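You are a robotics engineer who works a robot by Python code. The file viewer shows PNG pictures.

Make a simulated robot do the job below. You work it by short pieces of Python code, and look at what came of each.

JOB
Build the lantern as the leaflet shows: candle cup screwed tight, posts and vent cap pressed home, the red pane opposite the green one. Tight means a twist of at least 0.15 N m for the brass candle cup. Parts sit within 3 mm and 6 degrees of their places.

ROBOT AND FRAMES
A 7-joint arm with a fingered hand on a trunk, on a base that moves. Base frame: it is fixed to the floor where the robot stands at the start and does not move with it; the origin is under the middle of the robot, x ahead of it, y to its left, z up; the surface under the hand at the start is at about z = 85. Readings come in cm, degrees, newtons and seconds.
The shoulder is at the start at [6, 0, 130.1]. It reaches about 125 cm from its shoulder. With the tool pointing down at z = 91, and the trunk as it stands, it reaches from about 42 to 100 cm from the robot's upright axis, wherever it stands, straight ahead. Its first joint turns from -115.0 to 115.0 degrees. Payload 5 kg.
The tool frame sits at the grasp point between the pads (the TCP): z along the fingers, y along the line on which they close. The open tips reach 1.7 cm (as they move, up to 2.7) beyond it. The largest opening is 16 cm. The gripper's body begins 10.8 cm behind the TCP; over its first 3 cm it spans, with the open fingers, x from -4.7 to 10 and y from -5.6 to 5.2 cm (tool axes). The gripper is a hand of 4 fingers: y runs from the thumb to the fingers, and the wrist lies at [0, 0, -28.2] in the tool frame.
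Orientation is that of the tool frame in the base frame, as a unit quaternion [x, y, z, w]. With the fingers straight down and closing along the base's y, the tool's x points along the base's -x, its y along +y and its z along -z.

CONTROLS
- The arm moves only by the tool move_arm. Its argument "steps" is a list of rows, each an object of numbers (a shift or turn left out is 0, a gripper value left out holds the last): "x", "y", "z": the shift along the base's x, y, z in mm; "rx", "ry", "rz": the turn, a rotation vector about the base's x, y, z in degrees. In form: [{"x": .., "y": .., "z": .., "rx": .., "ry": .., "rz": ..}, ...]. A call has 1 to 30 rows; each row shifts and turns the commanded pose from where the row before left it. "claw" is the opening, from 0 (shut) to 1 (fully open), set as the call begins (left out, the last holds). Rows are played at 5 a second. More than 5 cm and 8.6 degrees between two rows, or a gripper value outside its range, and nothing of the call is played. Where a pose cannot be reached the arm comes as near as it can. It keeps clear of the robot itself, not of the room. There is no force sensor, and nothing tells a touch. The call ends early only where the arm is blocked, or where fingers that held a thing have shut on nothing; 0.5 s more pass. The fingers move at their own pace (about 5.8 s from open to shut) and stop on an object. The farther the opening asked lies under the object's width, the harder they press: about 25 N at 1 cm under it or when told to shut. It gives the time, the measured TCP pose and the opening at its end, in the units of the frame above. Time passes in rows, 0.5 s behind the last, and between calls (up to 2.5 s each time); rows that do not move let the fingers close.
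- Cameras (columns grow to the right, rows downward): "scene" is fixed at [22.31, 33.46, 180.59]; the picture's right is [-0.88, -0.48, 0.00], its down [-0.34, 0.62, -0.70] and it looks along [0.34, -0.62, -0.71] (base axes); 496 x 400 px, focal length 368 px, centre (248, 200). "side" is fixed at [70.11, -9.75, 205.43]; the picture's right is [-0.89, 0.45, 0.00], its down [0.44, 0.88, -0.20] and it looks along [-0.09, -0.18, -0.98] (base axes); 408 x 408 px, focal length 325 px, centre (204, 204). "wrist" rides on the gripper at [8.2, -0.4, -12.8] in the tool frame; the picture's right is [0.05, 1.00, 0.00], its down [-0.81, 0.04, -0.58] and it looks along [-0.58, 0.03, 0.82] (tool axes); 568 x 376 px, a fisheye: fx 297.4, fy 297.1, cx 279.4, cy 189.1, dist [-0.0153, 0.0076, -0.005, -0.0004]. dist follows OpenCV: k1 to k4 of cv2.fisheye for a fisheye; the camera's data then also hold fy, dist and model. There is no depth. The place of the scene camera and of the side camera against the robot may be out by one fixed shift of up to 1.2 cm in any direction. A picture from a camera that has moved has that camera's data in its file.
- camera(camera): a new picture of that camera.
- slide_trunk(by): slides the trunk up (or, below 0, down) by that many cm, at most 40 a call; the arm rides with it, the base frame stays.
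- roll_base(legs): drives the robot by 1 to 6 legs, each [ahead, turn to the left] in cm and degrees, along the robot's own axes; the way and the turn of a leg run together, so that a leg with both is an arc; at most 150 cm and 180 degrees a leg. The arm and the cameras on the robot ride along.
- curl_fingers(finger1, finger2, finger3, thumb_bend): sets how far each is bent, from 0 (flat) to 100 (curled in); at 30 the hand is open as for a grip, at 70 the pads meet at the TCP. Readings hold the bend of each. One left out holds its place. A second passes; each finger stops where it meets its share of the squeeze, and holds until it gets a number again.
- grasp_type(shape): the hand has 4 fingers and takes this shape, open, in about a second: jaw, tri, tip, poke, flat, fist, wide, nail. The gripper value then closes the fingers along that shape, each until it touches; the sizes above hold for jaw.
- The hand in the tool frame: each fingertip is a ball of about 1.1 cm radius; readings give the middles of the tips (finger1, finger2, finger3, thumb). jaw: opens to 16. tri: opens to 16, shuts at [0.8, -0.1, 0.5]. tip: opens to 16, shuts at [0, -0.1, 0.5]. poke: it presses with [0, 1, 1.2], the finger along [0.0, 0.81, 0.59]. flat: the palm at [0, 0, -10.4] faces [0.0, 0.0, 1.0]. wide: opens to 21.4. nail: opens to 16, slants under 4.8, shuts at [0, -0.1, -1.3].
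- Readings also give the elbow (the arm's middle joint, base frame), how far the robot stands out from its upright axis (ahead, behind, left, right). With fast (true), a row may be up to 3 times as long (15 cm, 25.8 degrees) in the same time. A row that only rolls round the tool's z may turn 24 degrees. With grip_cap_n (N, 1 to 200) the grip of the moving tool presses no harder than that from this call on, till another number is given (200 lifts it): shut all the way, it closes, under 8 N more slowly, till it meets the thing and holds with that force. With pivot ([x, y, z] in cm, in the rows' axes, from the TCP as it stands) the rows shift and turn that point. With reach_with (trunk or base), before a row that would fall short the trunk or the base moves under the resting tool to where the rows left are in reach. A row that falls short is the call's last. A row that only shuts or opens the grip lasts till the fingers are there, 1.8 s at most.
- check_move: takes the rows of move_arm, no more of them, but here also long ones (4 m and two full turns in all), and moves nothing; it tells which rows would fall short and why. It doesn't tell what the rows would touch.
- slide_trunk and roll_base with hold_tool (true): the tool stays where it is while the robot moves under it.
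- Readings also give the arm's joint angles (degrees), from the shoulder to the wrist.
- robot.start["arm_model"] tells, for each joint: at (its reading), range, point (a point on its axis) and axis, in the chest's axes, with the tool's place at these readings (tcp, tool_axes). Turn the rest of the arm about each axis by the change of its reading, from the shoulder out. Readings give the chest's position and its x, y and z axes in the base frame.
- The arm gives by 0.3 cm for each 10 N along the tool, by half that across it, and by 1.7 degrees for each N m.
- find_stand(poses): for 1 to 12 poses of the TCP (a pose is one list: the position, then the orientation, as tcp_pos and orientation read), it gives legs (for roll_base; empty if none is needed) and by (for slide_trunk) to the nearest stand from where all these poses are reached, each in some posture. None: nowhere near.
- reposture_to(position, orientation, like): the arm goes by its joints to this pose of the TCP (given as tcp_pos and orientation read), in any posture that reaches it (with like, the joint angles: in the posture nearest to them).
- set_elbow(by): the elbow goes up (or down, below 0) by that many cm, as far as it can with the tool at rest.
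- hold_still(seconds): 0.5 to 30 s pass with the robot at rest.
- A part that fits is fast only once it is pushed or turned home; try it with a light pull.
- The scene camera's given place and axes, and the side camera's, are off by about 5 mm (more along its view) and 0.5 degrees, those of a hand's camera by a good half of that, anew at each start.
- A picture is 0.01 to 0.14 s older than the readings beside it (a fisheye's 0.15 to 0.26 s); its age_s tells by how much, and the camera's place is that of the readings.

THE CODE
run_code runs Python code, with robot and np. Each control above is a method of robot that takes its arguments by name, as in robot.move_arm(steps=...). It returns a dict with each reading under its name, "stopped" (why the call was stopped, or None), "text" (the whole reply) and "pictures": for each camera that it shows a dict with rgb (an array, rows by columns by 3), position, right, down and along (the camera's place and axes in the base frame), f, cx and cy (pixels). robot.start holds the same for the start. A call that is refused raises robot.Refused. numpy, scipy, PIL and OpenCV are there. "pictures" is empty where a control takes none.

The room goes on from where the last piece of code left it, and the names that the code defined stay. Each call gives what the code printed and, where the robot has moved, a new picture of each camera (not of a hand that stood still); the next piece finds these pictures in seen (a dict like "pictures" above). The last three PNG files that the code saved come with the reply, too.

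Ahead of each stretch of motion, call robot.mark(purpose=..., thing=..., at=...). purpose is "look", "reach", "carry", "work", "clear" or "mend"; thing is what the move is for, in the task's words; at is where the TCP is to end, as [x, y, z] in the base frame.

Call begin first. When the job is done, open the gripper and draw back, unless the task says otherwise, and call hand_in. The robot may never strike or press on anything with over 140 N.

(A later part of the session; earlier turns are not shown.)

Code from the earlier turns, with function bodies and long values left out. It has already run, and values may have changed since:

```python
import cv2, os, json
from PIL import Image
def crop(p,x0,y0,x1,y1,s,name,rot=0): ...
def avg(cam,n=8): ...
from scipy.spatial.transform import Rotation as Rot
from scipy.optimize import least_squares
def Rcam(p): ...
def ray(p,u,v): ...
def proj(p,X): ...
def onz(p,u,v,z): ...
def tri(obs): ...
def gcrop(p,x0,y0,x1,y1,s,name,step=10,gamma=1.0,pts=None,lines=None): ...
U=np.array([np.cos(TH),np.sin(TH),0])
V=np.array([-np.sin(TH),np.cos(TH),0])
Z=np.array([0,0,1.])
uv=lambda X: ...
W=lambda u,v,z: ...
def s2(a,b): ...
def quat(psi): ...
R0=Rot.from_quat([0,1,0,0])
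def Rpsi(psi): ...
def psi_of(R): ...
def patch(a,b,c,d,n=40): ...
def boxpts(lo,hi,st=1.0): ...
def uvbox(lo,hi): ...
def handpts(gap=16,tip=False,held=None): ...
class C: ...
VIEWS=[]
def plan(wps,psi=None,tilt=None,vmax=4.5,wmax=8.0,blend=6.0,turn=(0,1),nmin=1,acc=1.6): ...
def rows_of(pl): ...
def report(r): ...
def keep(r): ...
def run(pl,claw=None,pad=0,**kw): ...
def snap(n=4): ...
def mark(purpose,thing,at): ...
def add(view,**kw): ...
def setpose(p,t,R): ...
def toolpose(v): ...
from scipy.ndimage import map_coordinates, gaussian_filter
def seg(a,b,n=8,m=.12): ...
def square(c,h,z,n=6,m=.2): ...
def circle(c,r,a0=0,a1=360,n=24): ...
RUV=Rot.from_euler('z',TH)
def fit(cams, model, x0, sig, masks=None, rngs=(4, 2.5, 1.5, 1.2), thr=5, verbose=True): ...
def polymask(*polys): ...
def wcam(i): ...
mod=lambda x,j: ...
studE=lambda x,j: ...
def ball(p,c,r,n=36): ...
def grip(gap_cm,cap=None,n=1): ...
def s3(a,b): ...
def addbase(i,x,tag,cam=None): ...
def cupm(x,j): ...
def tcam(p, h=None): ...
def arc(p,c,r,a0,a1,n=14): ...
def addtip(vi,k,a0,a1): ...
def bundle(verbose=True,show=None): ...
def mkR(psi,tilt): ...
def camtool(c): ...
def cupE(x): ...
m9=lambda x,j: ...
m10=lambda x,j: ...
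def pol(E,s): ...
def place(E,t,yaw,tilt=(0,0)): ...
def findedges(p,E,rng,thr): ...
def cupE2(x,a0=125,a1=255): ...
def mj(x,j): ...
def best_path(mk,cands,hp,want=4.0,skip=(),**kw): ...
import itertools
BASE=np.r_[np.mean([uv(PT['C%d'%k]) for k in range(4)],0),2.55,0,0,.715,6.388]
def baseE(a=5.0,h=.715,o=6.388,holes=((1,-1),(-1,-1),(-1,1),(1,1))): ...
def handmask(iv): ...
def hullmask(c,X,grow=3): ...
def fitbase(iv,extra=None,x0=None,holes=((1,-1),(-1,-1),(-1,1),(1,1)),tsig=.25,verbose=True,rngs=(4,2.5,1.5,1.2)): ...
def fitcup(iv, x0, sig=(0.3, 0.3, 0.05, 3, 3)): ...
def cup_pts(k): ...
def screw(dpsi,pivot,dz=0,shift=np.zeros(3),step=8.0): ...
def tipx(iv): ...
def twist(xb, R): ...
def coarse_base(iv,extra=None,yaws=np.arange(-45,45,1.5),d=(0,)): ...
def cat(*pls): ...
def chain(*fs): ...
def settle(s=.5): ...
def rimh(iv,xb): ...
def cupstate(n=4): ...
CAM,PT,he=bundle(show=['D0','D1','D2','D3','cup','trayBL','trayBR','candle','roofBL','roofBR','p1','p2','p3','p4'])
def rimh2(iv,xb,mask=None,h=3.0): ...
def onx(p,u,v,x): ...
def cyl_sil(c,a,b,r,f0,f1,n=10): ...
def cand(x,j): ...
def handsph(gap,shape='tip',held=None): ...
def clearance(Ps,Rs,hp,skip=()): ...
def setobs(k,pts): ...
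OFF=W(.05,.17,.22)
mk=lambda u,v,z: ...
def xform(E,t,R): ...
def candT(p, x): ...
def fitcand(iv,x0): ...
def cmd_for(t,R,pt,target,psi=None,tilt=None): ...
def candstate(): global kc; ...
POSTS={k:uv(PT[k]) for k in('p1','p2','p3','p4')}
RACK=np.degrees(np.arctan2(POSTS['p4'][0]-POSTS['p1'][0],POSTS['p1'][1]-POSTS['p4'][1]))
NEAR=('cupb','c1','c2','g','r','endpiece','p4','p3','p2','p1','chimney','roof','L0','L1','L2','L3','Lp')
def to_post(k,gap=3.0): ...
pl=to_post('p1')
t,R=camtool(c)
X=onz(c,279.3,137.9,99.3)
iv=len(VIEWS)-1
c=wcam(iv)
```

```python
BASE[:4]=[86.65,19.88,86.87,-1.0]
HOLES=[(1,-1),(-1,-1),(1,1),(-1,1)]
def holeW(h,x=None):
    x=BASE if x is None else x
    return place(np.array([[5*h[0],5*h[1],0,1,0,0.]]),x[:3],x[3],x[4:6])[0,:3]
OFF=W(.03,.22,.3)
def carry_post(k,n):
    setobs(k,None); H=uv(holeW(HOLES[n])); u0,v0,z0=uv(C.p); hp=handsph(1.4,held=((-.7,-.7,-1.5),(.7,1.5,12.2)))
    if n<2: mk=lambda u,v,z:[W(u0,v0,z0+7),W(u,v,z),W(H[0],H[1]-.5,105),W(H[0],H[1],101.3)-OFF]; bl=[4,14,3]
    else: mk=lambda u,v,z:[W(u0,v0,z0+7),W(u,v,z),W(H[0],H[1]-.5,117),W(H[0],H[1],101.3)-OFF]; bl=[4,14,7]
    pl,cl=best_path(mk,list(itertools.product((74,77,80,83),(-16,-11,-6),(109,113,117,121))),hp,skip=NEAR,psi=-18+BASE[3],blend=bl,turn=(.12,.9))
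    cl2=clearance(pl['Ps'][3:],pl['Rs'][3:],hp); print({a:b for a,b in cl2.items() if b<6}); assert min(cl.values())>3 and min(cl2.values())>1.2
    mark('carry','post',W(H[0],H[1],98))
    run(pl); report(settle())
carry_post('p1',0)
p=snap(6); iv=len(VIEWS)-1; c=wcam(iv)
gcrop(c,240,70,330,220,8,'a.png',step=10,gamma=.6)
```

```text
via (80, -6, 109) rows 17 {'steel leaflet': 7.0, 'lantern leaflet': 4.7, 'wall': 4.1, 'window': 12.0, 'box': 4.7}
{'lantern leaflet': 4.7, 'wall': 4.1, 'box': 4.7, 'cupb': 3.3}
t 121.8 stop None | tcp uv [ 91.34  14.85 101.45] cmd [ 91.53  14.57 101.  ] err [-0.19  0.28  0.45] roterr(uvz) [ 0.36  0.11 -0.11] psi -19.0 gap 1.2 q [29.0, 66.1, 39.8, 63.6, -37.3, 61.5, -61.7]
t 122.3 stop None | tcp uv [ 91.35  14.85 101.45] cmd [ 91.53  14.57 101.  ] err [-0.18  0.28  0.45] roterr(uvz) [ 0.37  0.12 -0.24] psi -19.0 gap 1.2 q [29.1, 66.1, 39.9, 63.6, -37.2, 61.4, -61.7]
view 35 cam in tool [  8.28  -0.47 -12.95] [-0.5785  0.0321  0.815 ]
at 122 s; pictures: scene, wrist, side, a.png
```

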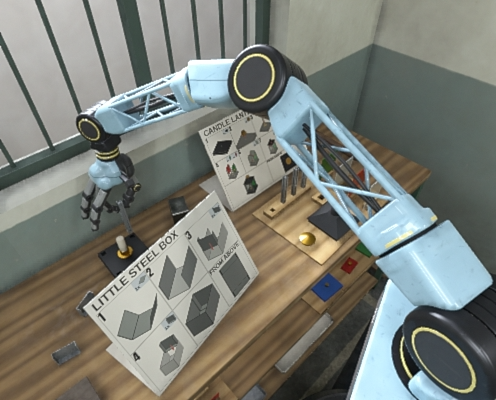

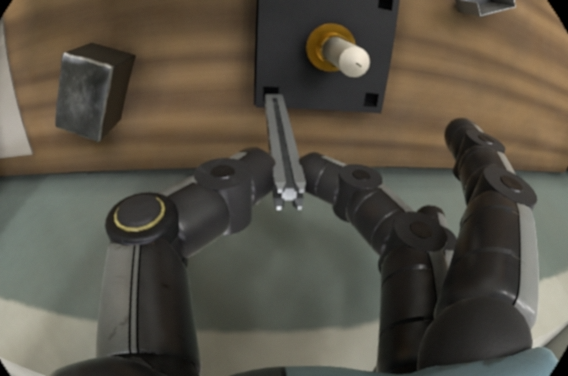

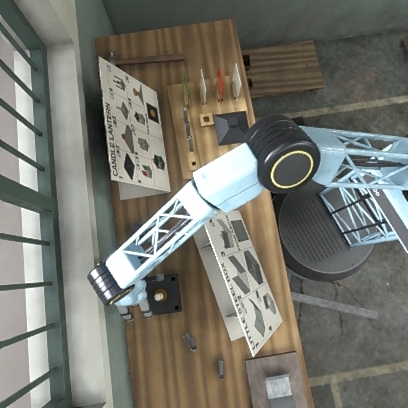

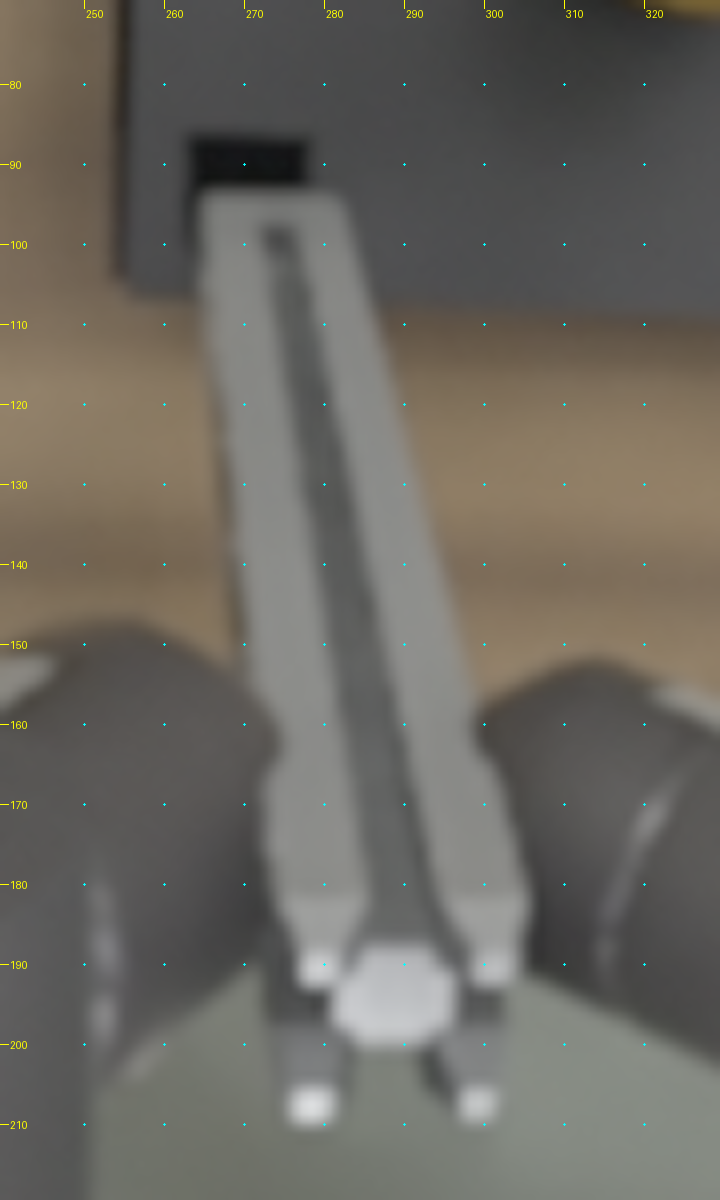

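```python
def postE(w,L,g=.19,foot=True,zlo=None):
    zlo=-L+.3 if zlo is None else zlo
    E=[pol(seg((-w,w,zlo),(-w,w,-3),22,0),0),pol(seg((-w,-w,-3),(-w,-w,zlo),22,0),0),
       pol(seg((-w,g,zlo+1.5),(-w,g,-.5),18,0),-1),pol(seg((-w,-g,-.5),(-w,-g,zlo+1.5),18,0),-1)]
    if foot: E.append(pol(seg((-w,w,-L),(-w,-w,-L),10,.18),-1))
    return np.vstack(E)
def postR(x): return Rot.from_rotvec(np.radians([x[3],x[4],0]))*R0*Rot.from_euler('z',x[5],degrees=True)
def blob(p,q,r=3.0):
    g=p['rgbf'].mean(-1); q=np.array(q,float); o=np.arange(-r,r+.01,.25); X,Y=np.meshgrid(o,o); m=X**2+Y**2<=r*r
    for i in range(8):
        v=map_coordinates(g,[q[1]+Y,q[0]+X],order=1); w=np.clip(v-(v[m].max()-.35*(v[m].max()-v[m].min())),0,None)*m; q=q+np.array([(w*X).sum(),(w*Y).sum()])/w.sum()
    return q
pt=tcam(VIEWS[iv]); tipsq=np.array([blob(pt,q,2.5) for q in [(279.2,190.6),(301.1,190.6),(278.5,207.5),(299.3,207.5)]]); print(tipsq)
E=lambda x,j:xform(postE(x[6],x[7],x[8]),x[:3],postR(x))
top0=onx(pt,288.6,193.9,0.0); print('top if x=0',top0,'if z=-1.27',onz(pt,288.6,193.9,-1.27))
top0=onz(pt,288.6,193.9,-1.27)
kp=fit([pt],E,[*top0,3.8,0,0,.7,13.37,.19],[.03,.1,.05,3,3,1,.05,.05,.05],rngs=(4,2,1.5,1))
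def rres(y):
    Q=np.array([[-y[0],-y[0],y[1]],[-y[0],y[0],y[1]],[y[0],-y[0],y[1]],[y[0],y[0],y[1]]]); k=kp.copy(); k[5]=y[2]
    return (proj(pt,postR(k).apply(Q)+k[:3]+[0,y[3],0])-tipsq).ravel()
s=least_squares(rres,[.5,.4,0,0]); print('rib tips a,h,yaw,dy',s.x.round(3),s.fun.round(2))
def postmask(iv,k):
    Q=np.array([[a*.95,b*.95,z] for a in(-1,1) for b in(-1,1) for z in(-k[7],.5)]); q=proj(tcam(VIEWS[iv]),postR(k).apply(Q)+k[:3])
    return polymask(cv2.convexHull(q.astype(np.int32))[:,0])
def colmask(c,ctr,h,z0,z1):
    Q=np.array([ctr*np.array([1,1,0])+a*h*U+b*h*V+Z*z for a in(-1,1) for b in(-1,1) for z in np.linspace(z0,z1,5)])
    return polymask(cv2.convexHull(np.clip(proj(c,Q),-2000,2000).astype(np.int32))[:,0])
DONE=[]
def scenemask(c):
    m=colmask(c,W(*BASE[:3]),2.3,87,88.2)|colmask(c,W(*BASE[:3]),1.4,87,95)
    for h in DONE: m|=colmask(c,holeW(h),.95,86.9,99.8)
    return m
xb=fitbase(iv,postmask(iv,kp)|scenemask(c),tsig=.15); t,R=camtool(c)
def post_rel(k,xb,t,R,h):
    H=holeW(h,xb); Rw=R*postR(k); top=t+R.apply(k[:3]); ft=top+Rw.apply([0,0,-k[7]])
    ex=(RUV.inv()*Rw).apply([1,0,0]); yaw=np.degrees(np.arctan2(ex[1],ex[0]))-xb[3]
    print('top-hole',uv(top-H),'foot-hole',uv(ft-H),'yaw',yaw.round(2),'tool(by base)-cmd',uv(t-C.p+holeW(h)-H)); return top-H,ft-H,yaw
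post_rel(kp,xb,t,R,HOLES[0])
I=[gcrop(pt,245,70,325,220,6,None,gamma=.6,pts=E(kp,0)[:,:3]),gcrop(c,240,0,420,180,5,None,gamma=.6,pts=fitbase.pts)]
Image.fromarray(np.hstack(I)).save('a.png')
```

```text
[[279.54493729 190.49071343]
 [301.27038756 190.35832086]
 [278.45965228 207.74812595]
 [299.2480047  207.4663027 ]]
top if x=0 [ 0.    0.19 -1.42] if z=-1.27 [-0.11199649  0.20246754 -1.27      ]
fit [-0.125  0.215 -1.283  4.48   0.016 -0.003  0.727 13.356  0.196] sd [0.029 0.014 0.05  0.058 0.162 0.843 0.005 0.05  0.003] n 90 med px 0.1
rib tips a,h,yaw,dy [ 0.496  0.378  0.218 -0.   ] [-0.07  0.05  0.04  0.09 -0.05 -0.11  0.08 -0.04]
fit [86.609 19.812 86.979 -0.992 -0.086 -0.004] sd [0.011 0.016 0.035 0.069 0.141 0.128] n 85 med px 0.11
top-hole [-0.07  0.21 15.84] foot-hole [-0.08  0.13  2.48] yaw -0.15 tool(by base)-cmd [-0.17  0.31  0.41]
at 122 s; pictures: a.png
```

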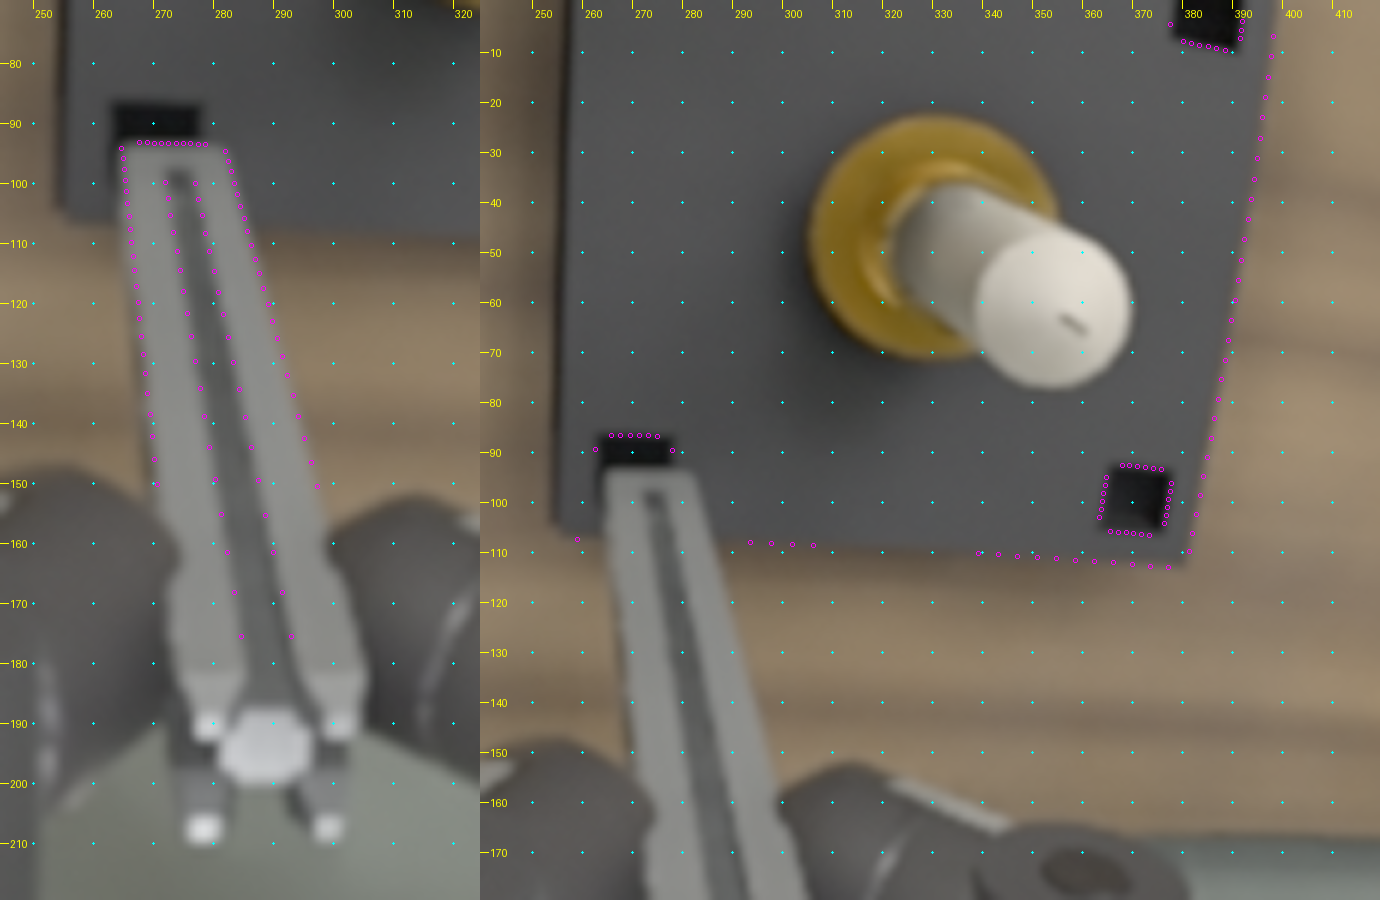

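```python
postM=lambda x,j:xform(postE(x[6],x[7],x[8]),x[:3],postR(x))
def fitpost(iv,k0,foot=True):
    pt=tcam(VIEWS[iv]); k0=np.array(k0,float); k0[6:9]=[.727,13.36,.196]
    Q=np.array([[-.496,-.496,.378],[-.496,.496,.378],[.496,-.496,.378],[.496,.496,.378]])
    if foot: return fit([pt],postM,k0,[.005,.15,.005,3,3,.3,.003,.005,.01],rngs=(4,2,1.5,1),verbose=False)
    f=lambda x,j:xform(postE(x[6],x[7],x[8],False,-11.5),x[:3],postR(x))
    return fit([pt],f,k0,[.005,.15,.005,3,.01,.3,.003,.005,.01],rngs=(3,2,1.5,1),verbose=False)
REFTOP=(iv,np.array([288.6,193.9]))
def toppx(iv,ref=None,rng=14):
    # the post's top, tracked by its outline against a reference picture
    ri,rq=REFTOP if ref is None else ref
    def ed(i):
        g=cv2.resize(np.sqrt(VIEWS[i]['rgbf'].mean(-1)[140:270,240:340]).astype(np.float32),None,fx=5,fy=5,interpolation=cv2.INTER_CUBIC); g=gaussian_filter(g,2)
        return np.sqrt(np.hypot(*np.gradient(g))).astype(np.float32)
    a,b=ed(ri),ed(iv); x0,y0=int((rq[0]-240-19)*5),int((rq[1]-140-10)*5); T=a[y0:y0+150,x0:x0+190]
    m=cv2.matchTemplate(b,T,cv2.TM_CCOEFF_NORMED); _,sc_,_,loc=cv2.minMaxLoc(m)
    return rq+(np.array(loc)-[x0,y0])/5,sc_
def poststate(n,foot=True,show=True):
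    global kp,xb,t,R,iv,c
    p=snap(6); iv=len(VIEWS)-1; c=wcam(iv); q,s_=toppx(iv); k0=kp.copy(); o,d=ray(tcam(p),*q); k0[:3]=o+d*(kp[0]-o[0])/d[0]
    kp=fitpost(iv,k0,foot); print('top px',q.round(1),round(s_,2),'post',kp[:6].round(3),'tips',C.last['fingertips'][1::2])
    xb=fitbase(iv,postmask(iv,kp)|scenemask(c),tsig=.15); t,R=camtool(c); out=post_rel(kp,xb,t,R,HOLES[n])
    if show:
        I=[gcrop(tcam(p),245,70,325,230,6,None,gamma=.6,pts=postM(kp,0)[:,:3]),gcrop(c,250,70,298,118,20,None,gamma=.6)]
        Image.fromarray(np.hstack(I)).save('a.png')
    return out
def footT(k): return k[:3]+postR(k).apply([0,0,-k[7]])
tl=np.array([-4.1,0,0])
p1=cmd_for(t,R,footT(kp),holeW(HOLES[0],xb)+Z*.4,psi=C.psi+.1,tilt=tl)
r=run(chain(lambda:plan([p1+Z*.7],psi=C.psi+.1,tilt=tl,vmax=1,acc=1.2),lambda:plan([p1],vmax=.4,acc=.7))); report(settle())
dt,df,yw=poststate(0)
```

```text
t 123.6 stop None | tcp uv [91.58 14.52 99.26] cmd [91.61 14.38 98.92] err [-0.03  0.14  0.34] roterr(uvz) [ 0.07  0.12 -0.34] psi -18.9 gap 1.2 q [29.4, 68.1, 40.4, 63.0, -38.9, 60.7, -61.5]
t 124.1 stop None | tcp uv [91.57 14.54 99.29] cmd [91.61 14.38 98.92] err [-0.04  0.16  0.37] roterr(uvz) [ 0.07  0.12 -0.34] psi -18.9 gap 1.2 q [29.4, 68.0, 40.4, 63.0, -38.9, 60.7, -61.5]
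view 36 cam in tool [  8.2   -0.42 -12.99] [-0.5784  0.0321  0.8151]
top px [288.6 193.9] 0.99 post [-0.126  0.214 -1.252  4.49  -0.028  0.064] tips [[0.05, 1.53, 0.51], [0.01, -1.64, 0.36]]
fit [86.672 19.842 87.003 -0.873 -0.151  0.16 ] sd [0.014 0.018 0.036 0.096 0.143 0.141] n 83 med px 0.1
top-hole [ 0.11 -0.12 13.65] foot-hole [ 0.11 -0.19  0.29] yaw -0.26 tool(by base)-cmd [-0.06  0.18  0.34]
at 124 s; pictures: scene, wrist, side, a.png
```

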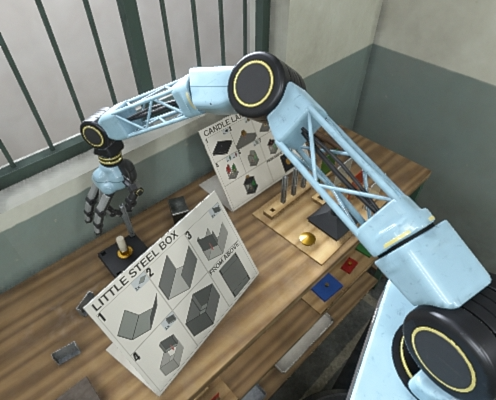

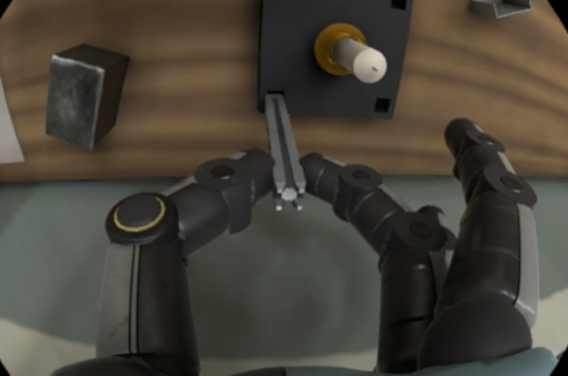

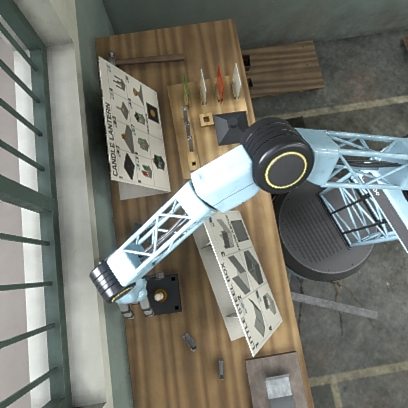

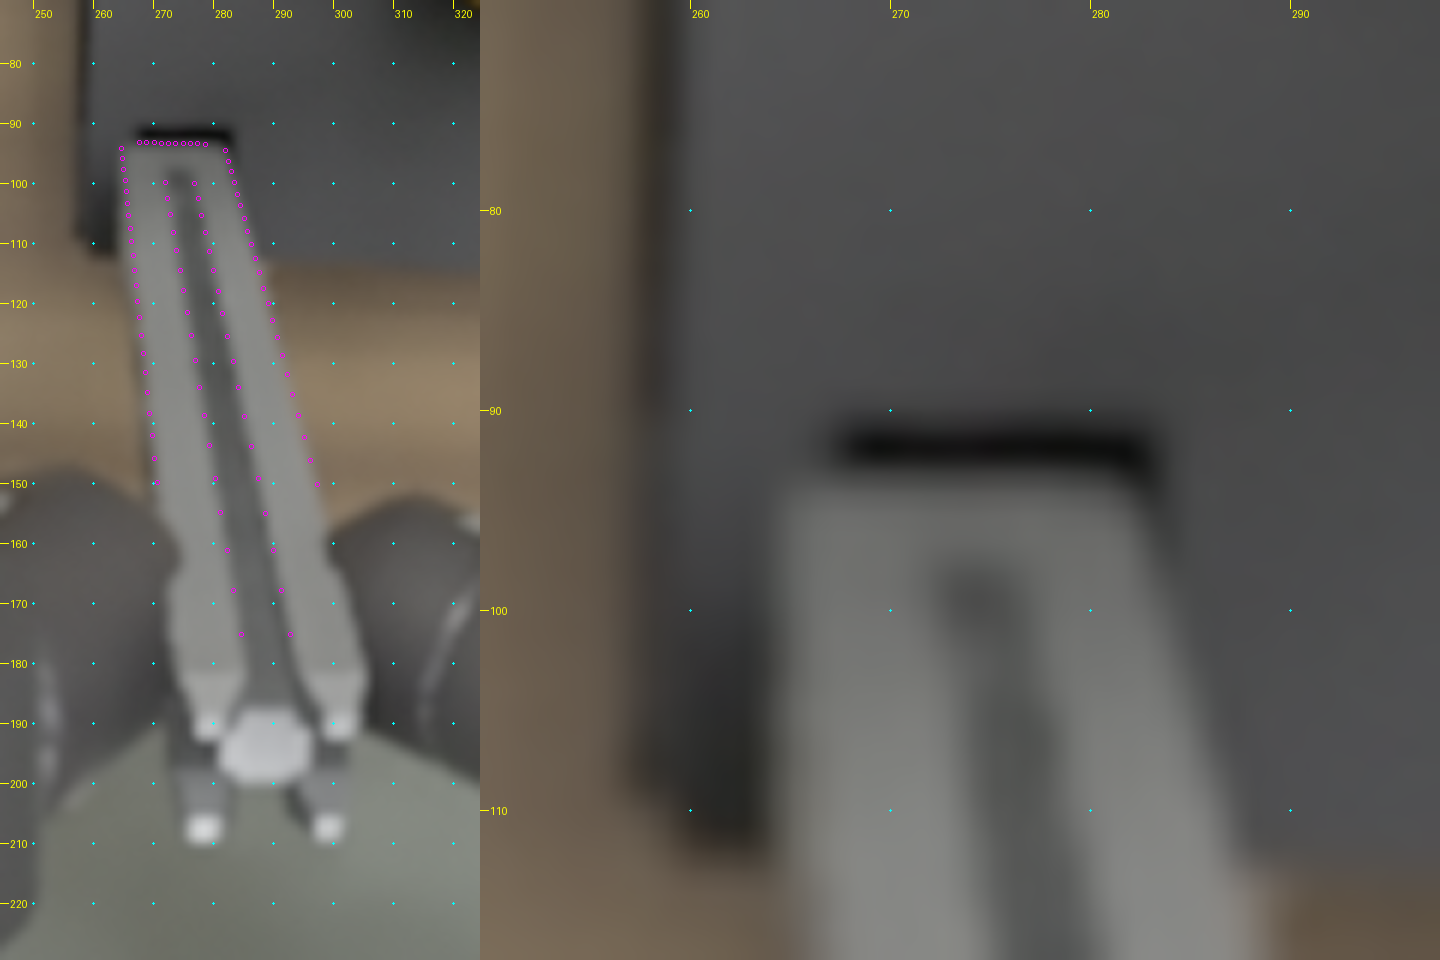

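```python
def nudge(df,dz=0,gain=1.):
    d=-df*np.array([gain,gain,0])+Z*dz
    run(plan([C.p+d],vmax=.4,acc=.7)); report(settle())
nudge(df,-.08,.85)
dt,df,yw=poststate(0)
```

```text
t 124.5 stop None | tcp uv [91.55 14.74 99.16] cmd [91.52 14.54 98.84] err [0.04 0.21 0.32] roterr(uvz) [ 0.07  0.12 -0.34] psi -18.9 gap 1.2 q [29.3, 68.1, 40.3, 63.1, -38.9, 60.6, -61.4]
t 125.0 stop None | tcp uv [91.55 14.74 99.19] cmd [91.52 14.54 98.84] err [0.04 0.21 0.35] roterr(uvz) [ 0.07  0.12 -0.34] psi -18.9 gap 1.2 q [29.3, 68.1, 40.3, 63.1, -38.9, 60.6, -61.4]
view 37 cam in tool [  8.15  -0.64 -12.86] [-0.5776  0.0314  0.8158]
top px [288.6 193.9] 0.99 post [-0.126  0.214 -1.252  4.462 -0.121  0.11 ] tips [[0.05, 1.53, 0.51], [0.01, -1.64, 0.36]]
fit [86.689 19.845 86.982 -0.966 -0.093  0.062] sd [0.014 0.019 0.036 0.09  0.141 0.138] n 82 med px 0.1
top-hole [ 0.11 -0.02 13.5 ] foot-hole [ 0.12 -0.09  0.14] yaw -0.13 tool(by base)-cmd [0.02 0.12 0.26]
at 125 s; pictures: scene, wrist, side, a.png
```

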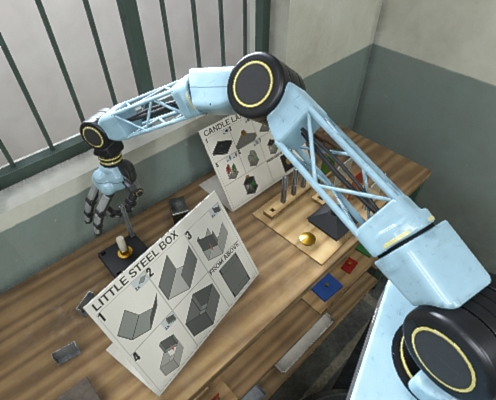

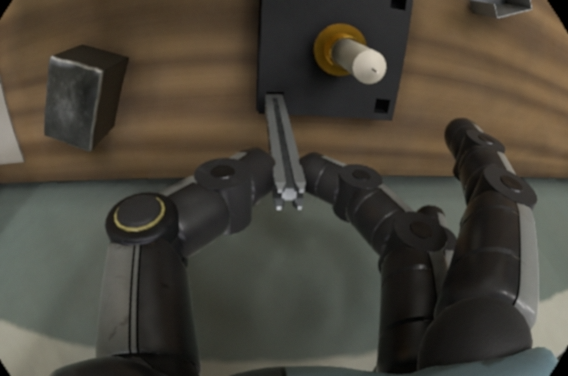

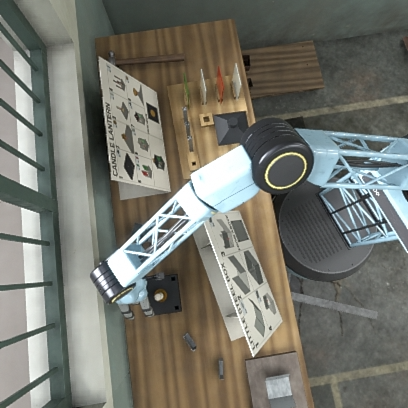

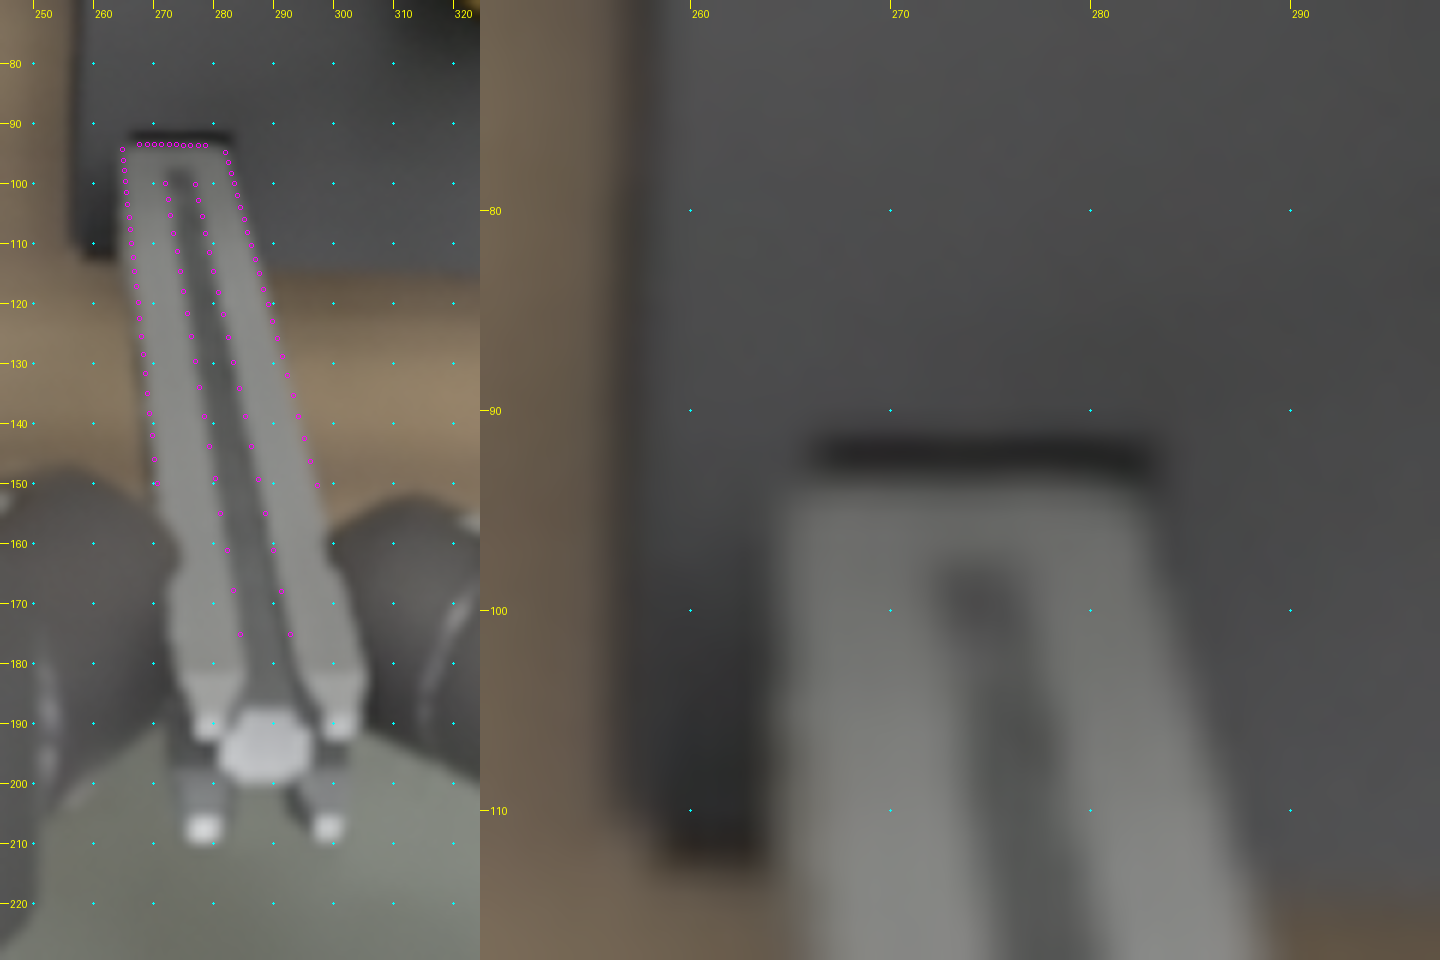

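```python
nudge(df,0.0,1.0)
dt,df,yw=poststate(0)
if np.abs(uv(df)[:2]).max()<=.05:
    run(plan([C.p-Z*(df[2]+.5)],vmax=.3,acc=.5)); report(settle())
    dt,df,yw=poststate(0,foot=False)
```

```text
t 125.4 stop None | tcp uv [91.41 14.78 99.15] cmd [91.4  14.63 98.84] err [0.   0.15 0.31] roterr(uvz) [ 0.07  0.12 -0.34] psi -18.9 gap 1.2 q [29.2, 68.0, 40.3, 63.3, -38.9, 60.4, -61.2]
t 125.9 stop None | tcp uv [91.41 14.77 99.15] cmd [91.4  14.63 98.84] err [0.01 0.14 0.31] roterr(uvz) [ 0.07  0.12 -0.34] psi -18.9 gap 1.2 q [29.2, 68.0, 40.3, 63.3, -38.9, 60.4, -61.2]
view 38 cam in tool [  8.26  -0.41 -12.89] [-0.5751  0.0307  0.8174]
top px [288.6 193.9] 0.99 post [-0.126  0.213 -1.251  4.417 -0.237  0.146] tips [[0.05, 1.53, 0.51], [0.01, -1.64, 0.36]]
fit [86.563 19.836 86.947 -1.012 -0.086  0.065] sd [0.014 0.018 0.036 0.096 0.144 0.143] n 81 med px 0.11
top-hole [ 0.03  0.13 13.5 ] foot-hole [0.05 0.06 0.14] yaw -0.02 tool(by base)-cmd [0.06 0.18 0.27]
at 126 s; pictures: scene, wrist, side, a.png
```

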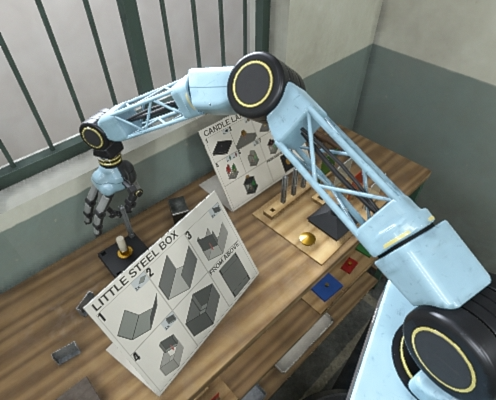

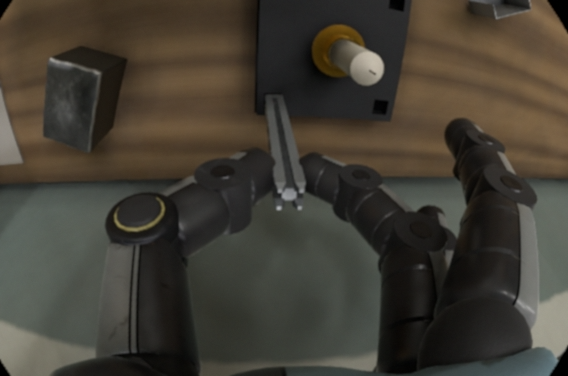

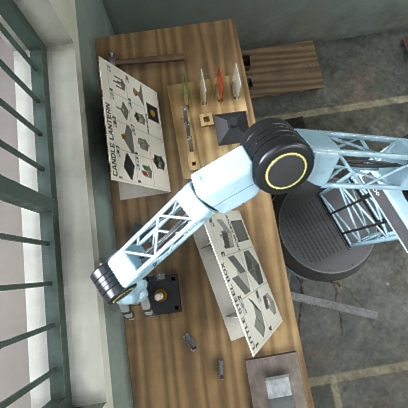

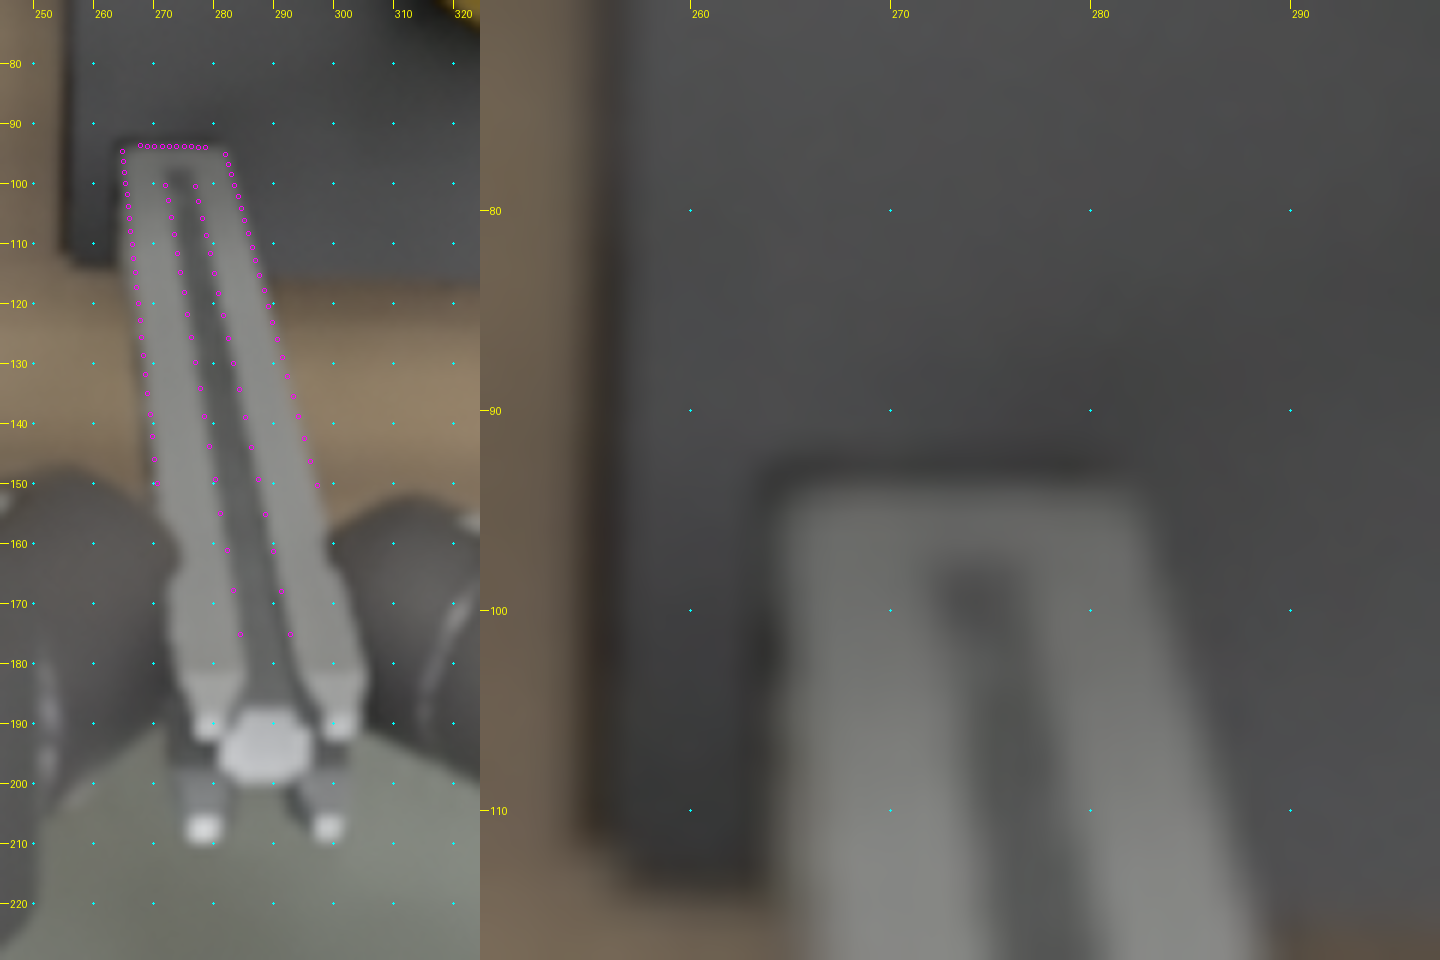

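```python
run(chain(lambda:plan([C.p+W(-.02,-.05,-.08)]),lambda:plan([C.p-Z*.6],vmax=.25,acc=.5))); report(settle())
dt,df,yw=poststate(0,foot=False)
```

```text
t 127.2 stop None | tcp uv [91.39 14.88 98.53] cmd [91.38 14.58 98.16] err [0.01 0.3  0.37] roterr(uvz) [ 0.07  0.12 -0.34] psi -18.9 gap 1.2 q [29.1, 68.4, 40.1, 63.3, -39.0, 60.1, -61.2]
t 127.7 stop None | tcp uv [91.39 14.88 98.52] cmd [91.38 14.58 98.16] err [0.01 0.3  0.36] roterr(uvz) [ 0.07  0.12 -0.34] psi -18.9 gap 1.2 q [29.1, 68.4, 40.1, 63.3, -39.0, 60.0, -61.2]
view 39 cam in tool [  8.21  -0.52 -12.9 ] [-0.5769  0.0325  0.8162]
top px [288.6 193.7] 0.97 post [-0.126  0.215 -1.235  4.538 -0.236  0.158] tips [[0.05, 1.53, 0.51], [0.01, -1.64, 0.36]]
fit [86.604 19.911 86.961 -1.077 -0.057 -0.001] sd [0.013 0.018 0.035 0.095 0.143 0.142] n 85 med px 0.11
top-hole [ 0.01  0.13 12.85] foot-hole [ 0.04  0.04 -0.51] yaw 0.06 tool(by base)-cmd [0.06 0.22 0.32]
at 128 s; pictures: scene, wrist, side, a.png
```

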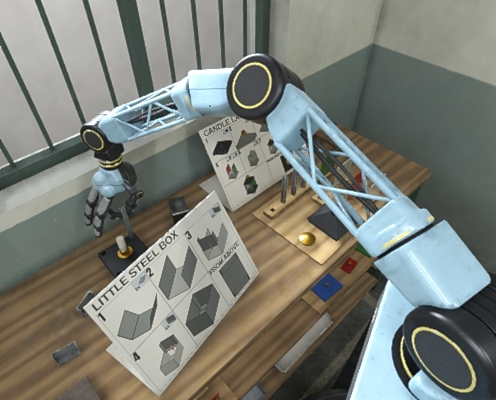

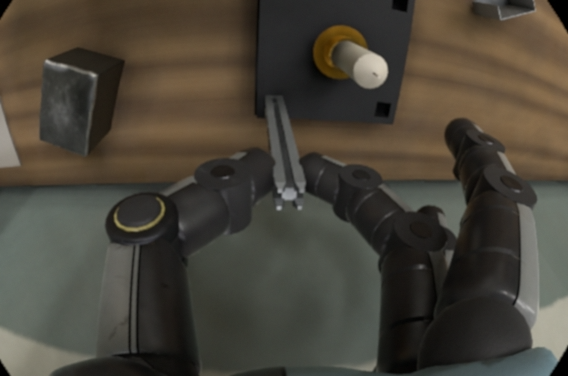

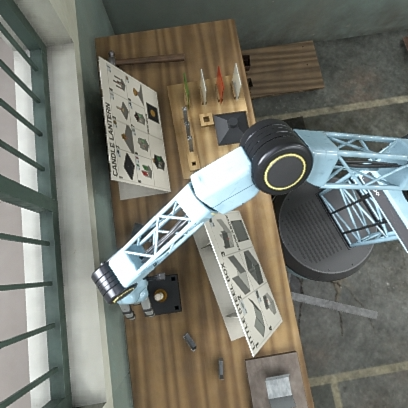

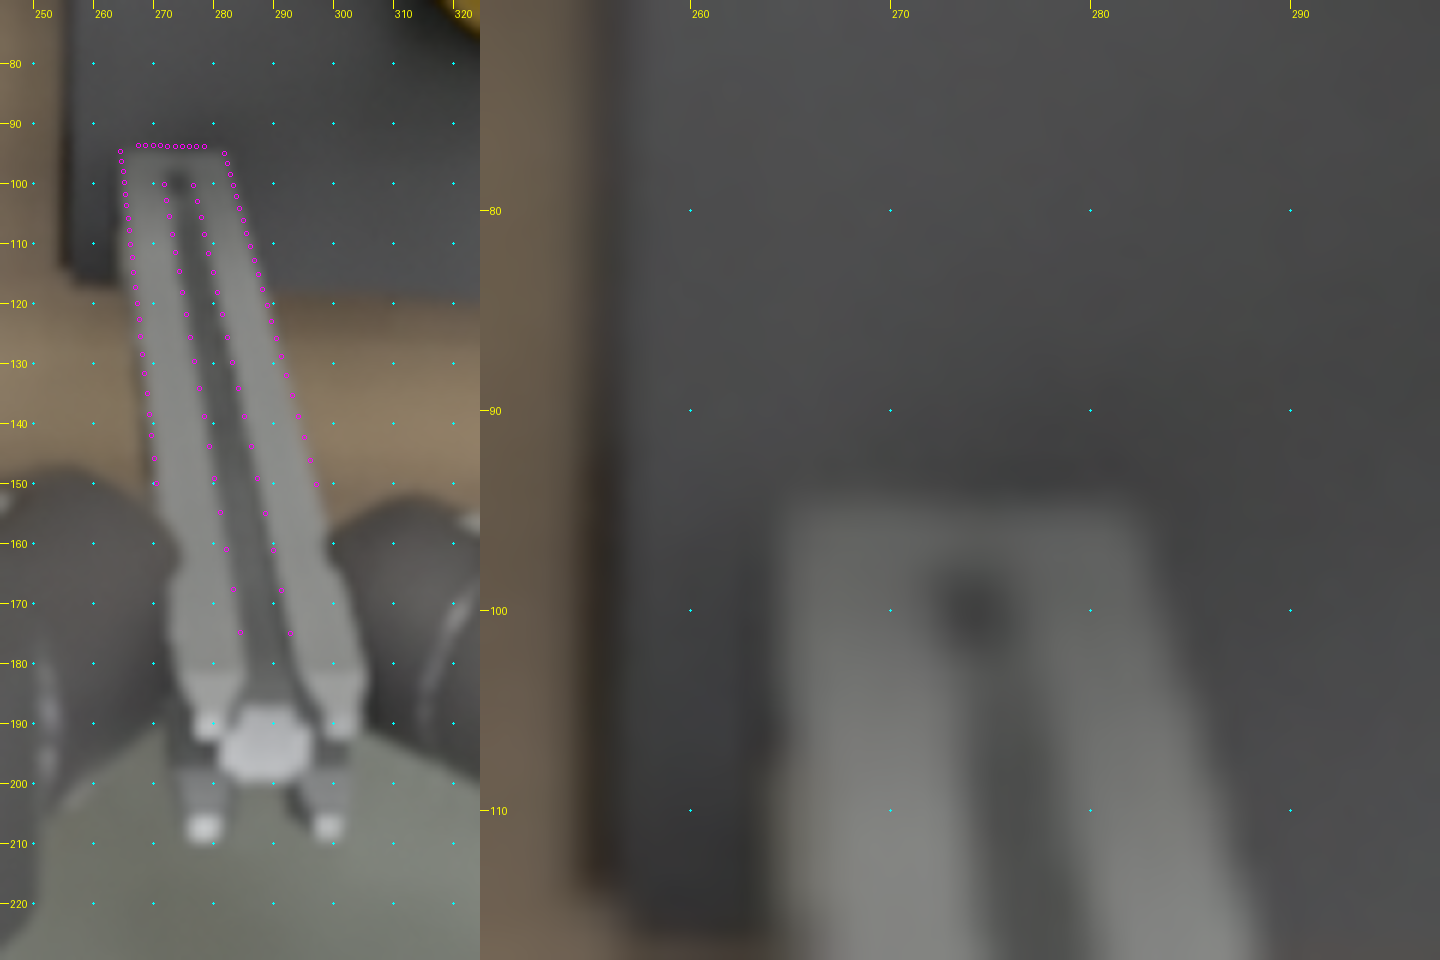

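```python
mark('work','post',C.p-Z*.4)
run(plan([C.p+W(0,-.08,-.5),C.p+W(0,-.08,-1.6)],vmax=.3,acc=.5,blend=.2)); report(settle())
dt,df,yw=poststate(0,foot=False)
```

```text
t 129.4 stop None | tcp uv [91.43 14.73 97.43] cmd [91.38 14.5  96.56] err [0.05 0.23 0.87] roterr(uvz) [ 0.12 -0.22 -0.24] psi -18.9 gap 1.21 q [29.1, 69.1, 39.7, 63.1, -39.0, 59.2, -61.4]
t 129.9 stop None | tcp uv [91.43 14.73 97.43] cmd [91.38 14.5  96.56] err [0.05 0.23 0.87] roterr(uvz) [ 0.12 -0.22 -0.24] psi -18.9 gap 1.21 q [29.1, 69.1, 39.7, 63.1, -39.0, 59.2, -61.4]
view 40 cam in tool [  8.16  -0.58 -13.11] [-0.575   0.0317  0.8176]
top px [289.  195.3] 0.95 post [-0.125  0.234 -1.36   4.184 -0.235  0.212] tips [[0.05, 1.53, 0.51], [0.02, -1.53, 0.3]]
fit [86.608 19.84  86.887 -0.989 -0.098  0.078] sd [0.013 0.017 0.03  0.087 0.138 0.133] n 86 med px 0.1
top-hole [ 0.05  0.   12.06] foot-hole [ 0.15  0.03 -1.3 ] yaw 0.0 tool(by base)-cmd [0.11 0.17 1.  ]
at 130 s; pictures: scene, wrist, side, a.png
```

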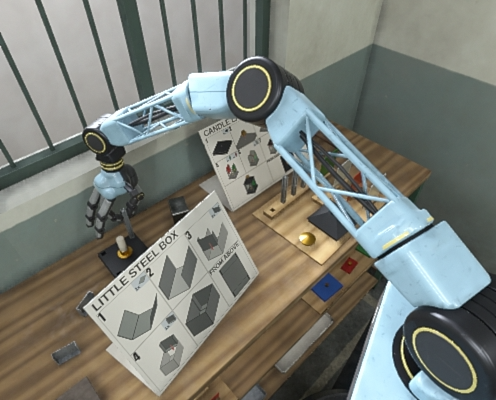

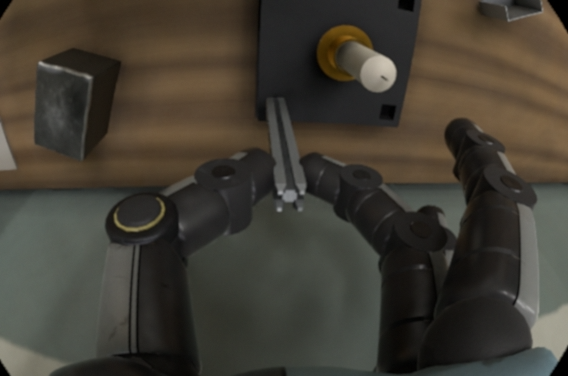

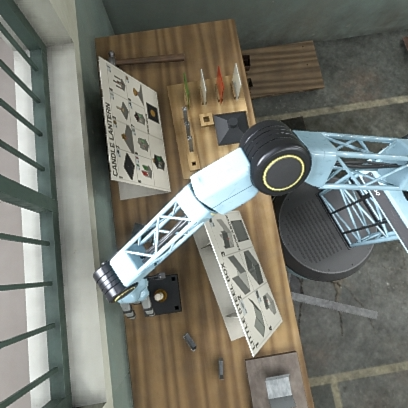

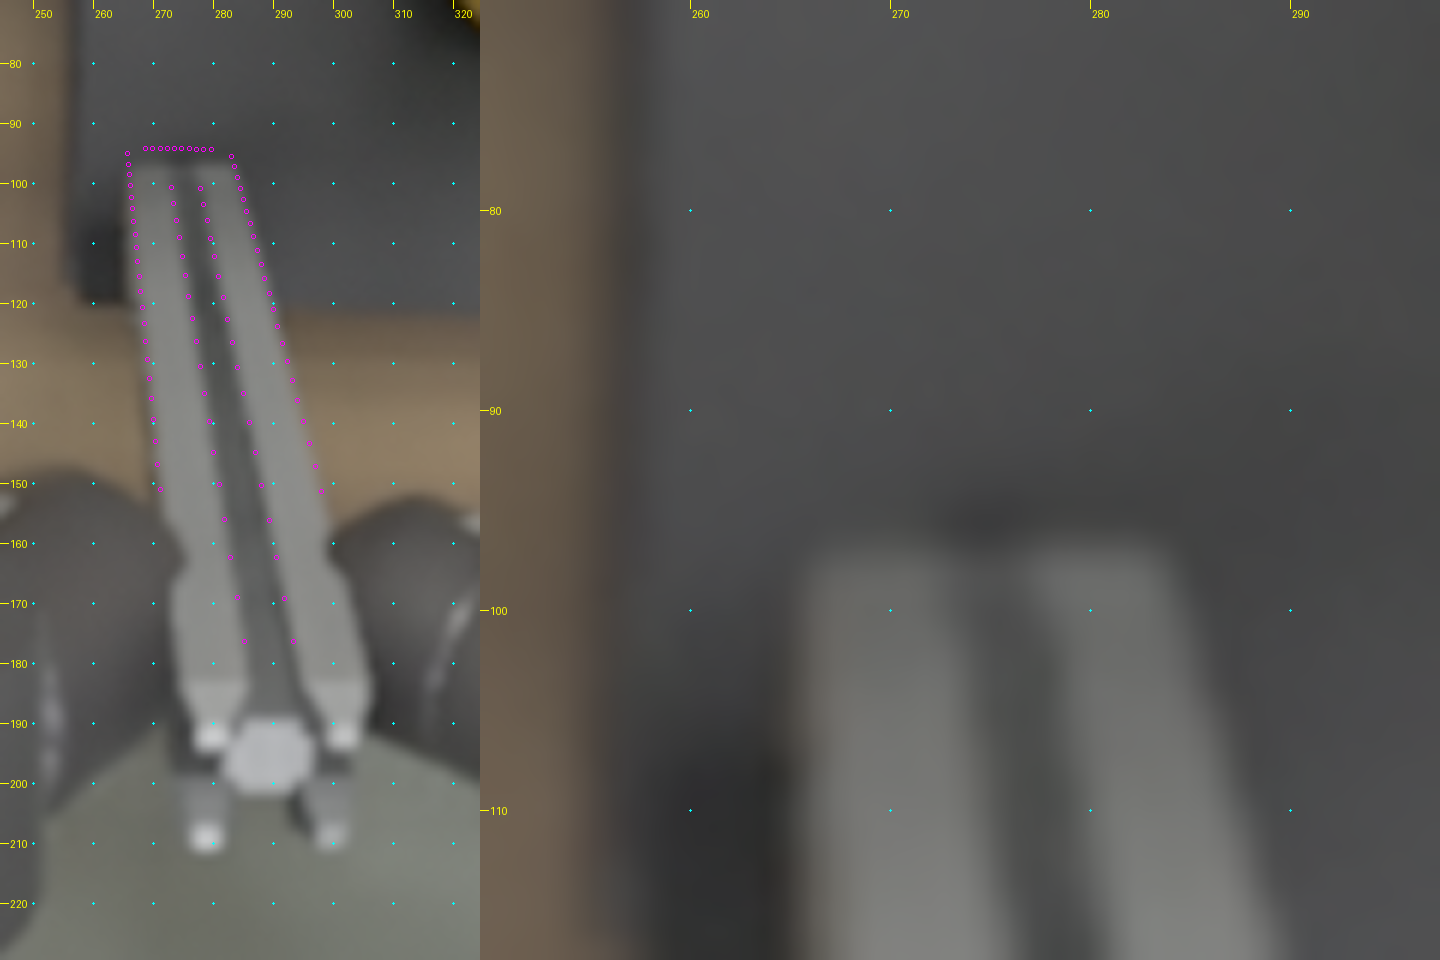

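```python
run(plan([C.p-Z*.5],vmax=.25,acc=.5)); report(settle())
dt,df,yw=poststate(0,foot=False); dz=(t-C.p+holeW(HOLES[0])-holeW(HOLES[0],xb))[2]
run(plan([C.p+Z*(dz-.3+.35)],vmax=.4,acc=.7)); report(settle())
dt,df,yw=poststate(0,foot=False)
```

```text
t 130.7 stop None | tcp uv [91.48 14.66 97.38] cmd [91.38 14.5  96.06] err [0.1  0.16 1.32] roterr(uvz) [ 0.12 -0.22 -0.24] psi -18.9 gap 1.26 q [29.0, 69.2, 39.7, 63.0, -39.0, 59.1, -61.4]
t 131.2 stop None | tcp uv [91.48 14.66 97.38] cmd [91.38 14.5  96.06] err [0.1  0.16 1.32] roterr(uvz) [ 0.14 -0.33 -0.24] psi -18.9 gap 1.27 q [29.0, 69.2, 39.7, 63.0, -39.0, 59.1, -61.5]
view 41 cam in tool [  8.19  -0.4  -12.96] [-0.5758  0.0331  0.8169]
top px [289.8 196.3] 0.94 post [-0.124  0.262 -1.437  4.226 -0.235  0.275] tips [[0.05, 1.53, 0.51], [-0.03, -1.46, 0.18]]
fit [86.627 19.859 86.852 -0.847 -0.096  0.056] sd [0.013 0.017 0.03  0.093 0.14  0.137] n 85 med px 0.1
top-hole [ 0.05  0.03 12.06] foot-hole [ 0.18  0.04 -1.3 ] yaw 0.02 tool(by base)-cmd [0.11 0.17 1.42]
t 132.6 stop None | tcp uv [91.35 14.81 97.64] cmd [91.38 14.5  97.53] err [-0.03  0.32  0.11] roterr(uvz) [ 0.08  0.01 -0.21] psi -18.9 gap 1.22 q [29.1, 68.7, 39.5, 63.5, -38.8, 59.2, -61.3]
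t 133.1 stop None | tcp uv [91.34 14.8  97.64] cmd [91.38 14.5  97.53] err [-0.04  0.3   0.11] roterr(uvz) [ 0.08  0.01 -0.21] psi -18.9 gap 1.22 q [29.1, 68.7, 39.5, 63.6, -38.8, 59.2, -61.3]
view 42 cam in tool [  8.18  -0.56 -12.93] [-0.5778  0.0305  0.8156]
top px [288.4 194.3] 0.95 post [-0.124  0.208 -1.286  4.222 -0.234  0.293] tips [[0.05, 1.53, 0.51], [-0.01, -1.65, 0.34]]
fit [86.582 19.916 86.89  -1.185 -0.065 -0.014] sd [0.013 0.016 0.029 0.085 0.137 0.134] n 88 med px 0.1
top-hole [-0.    0.01 12.11] foot-hole [ 0.06  0.   -1.25] yaw 0.35 tool(by base)-cmd [0.05 0.2  0.15]
at 133 s; pictures: scene, wrist, side, a.png
```

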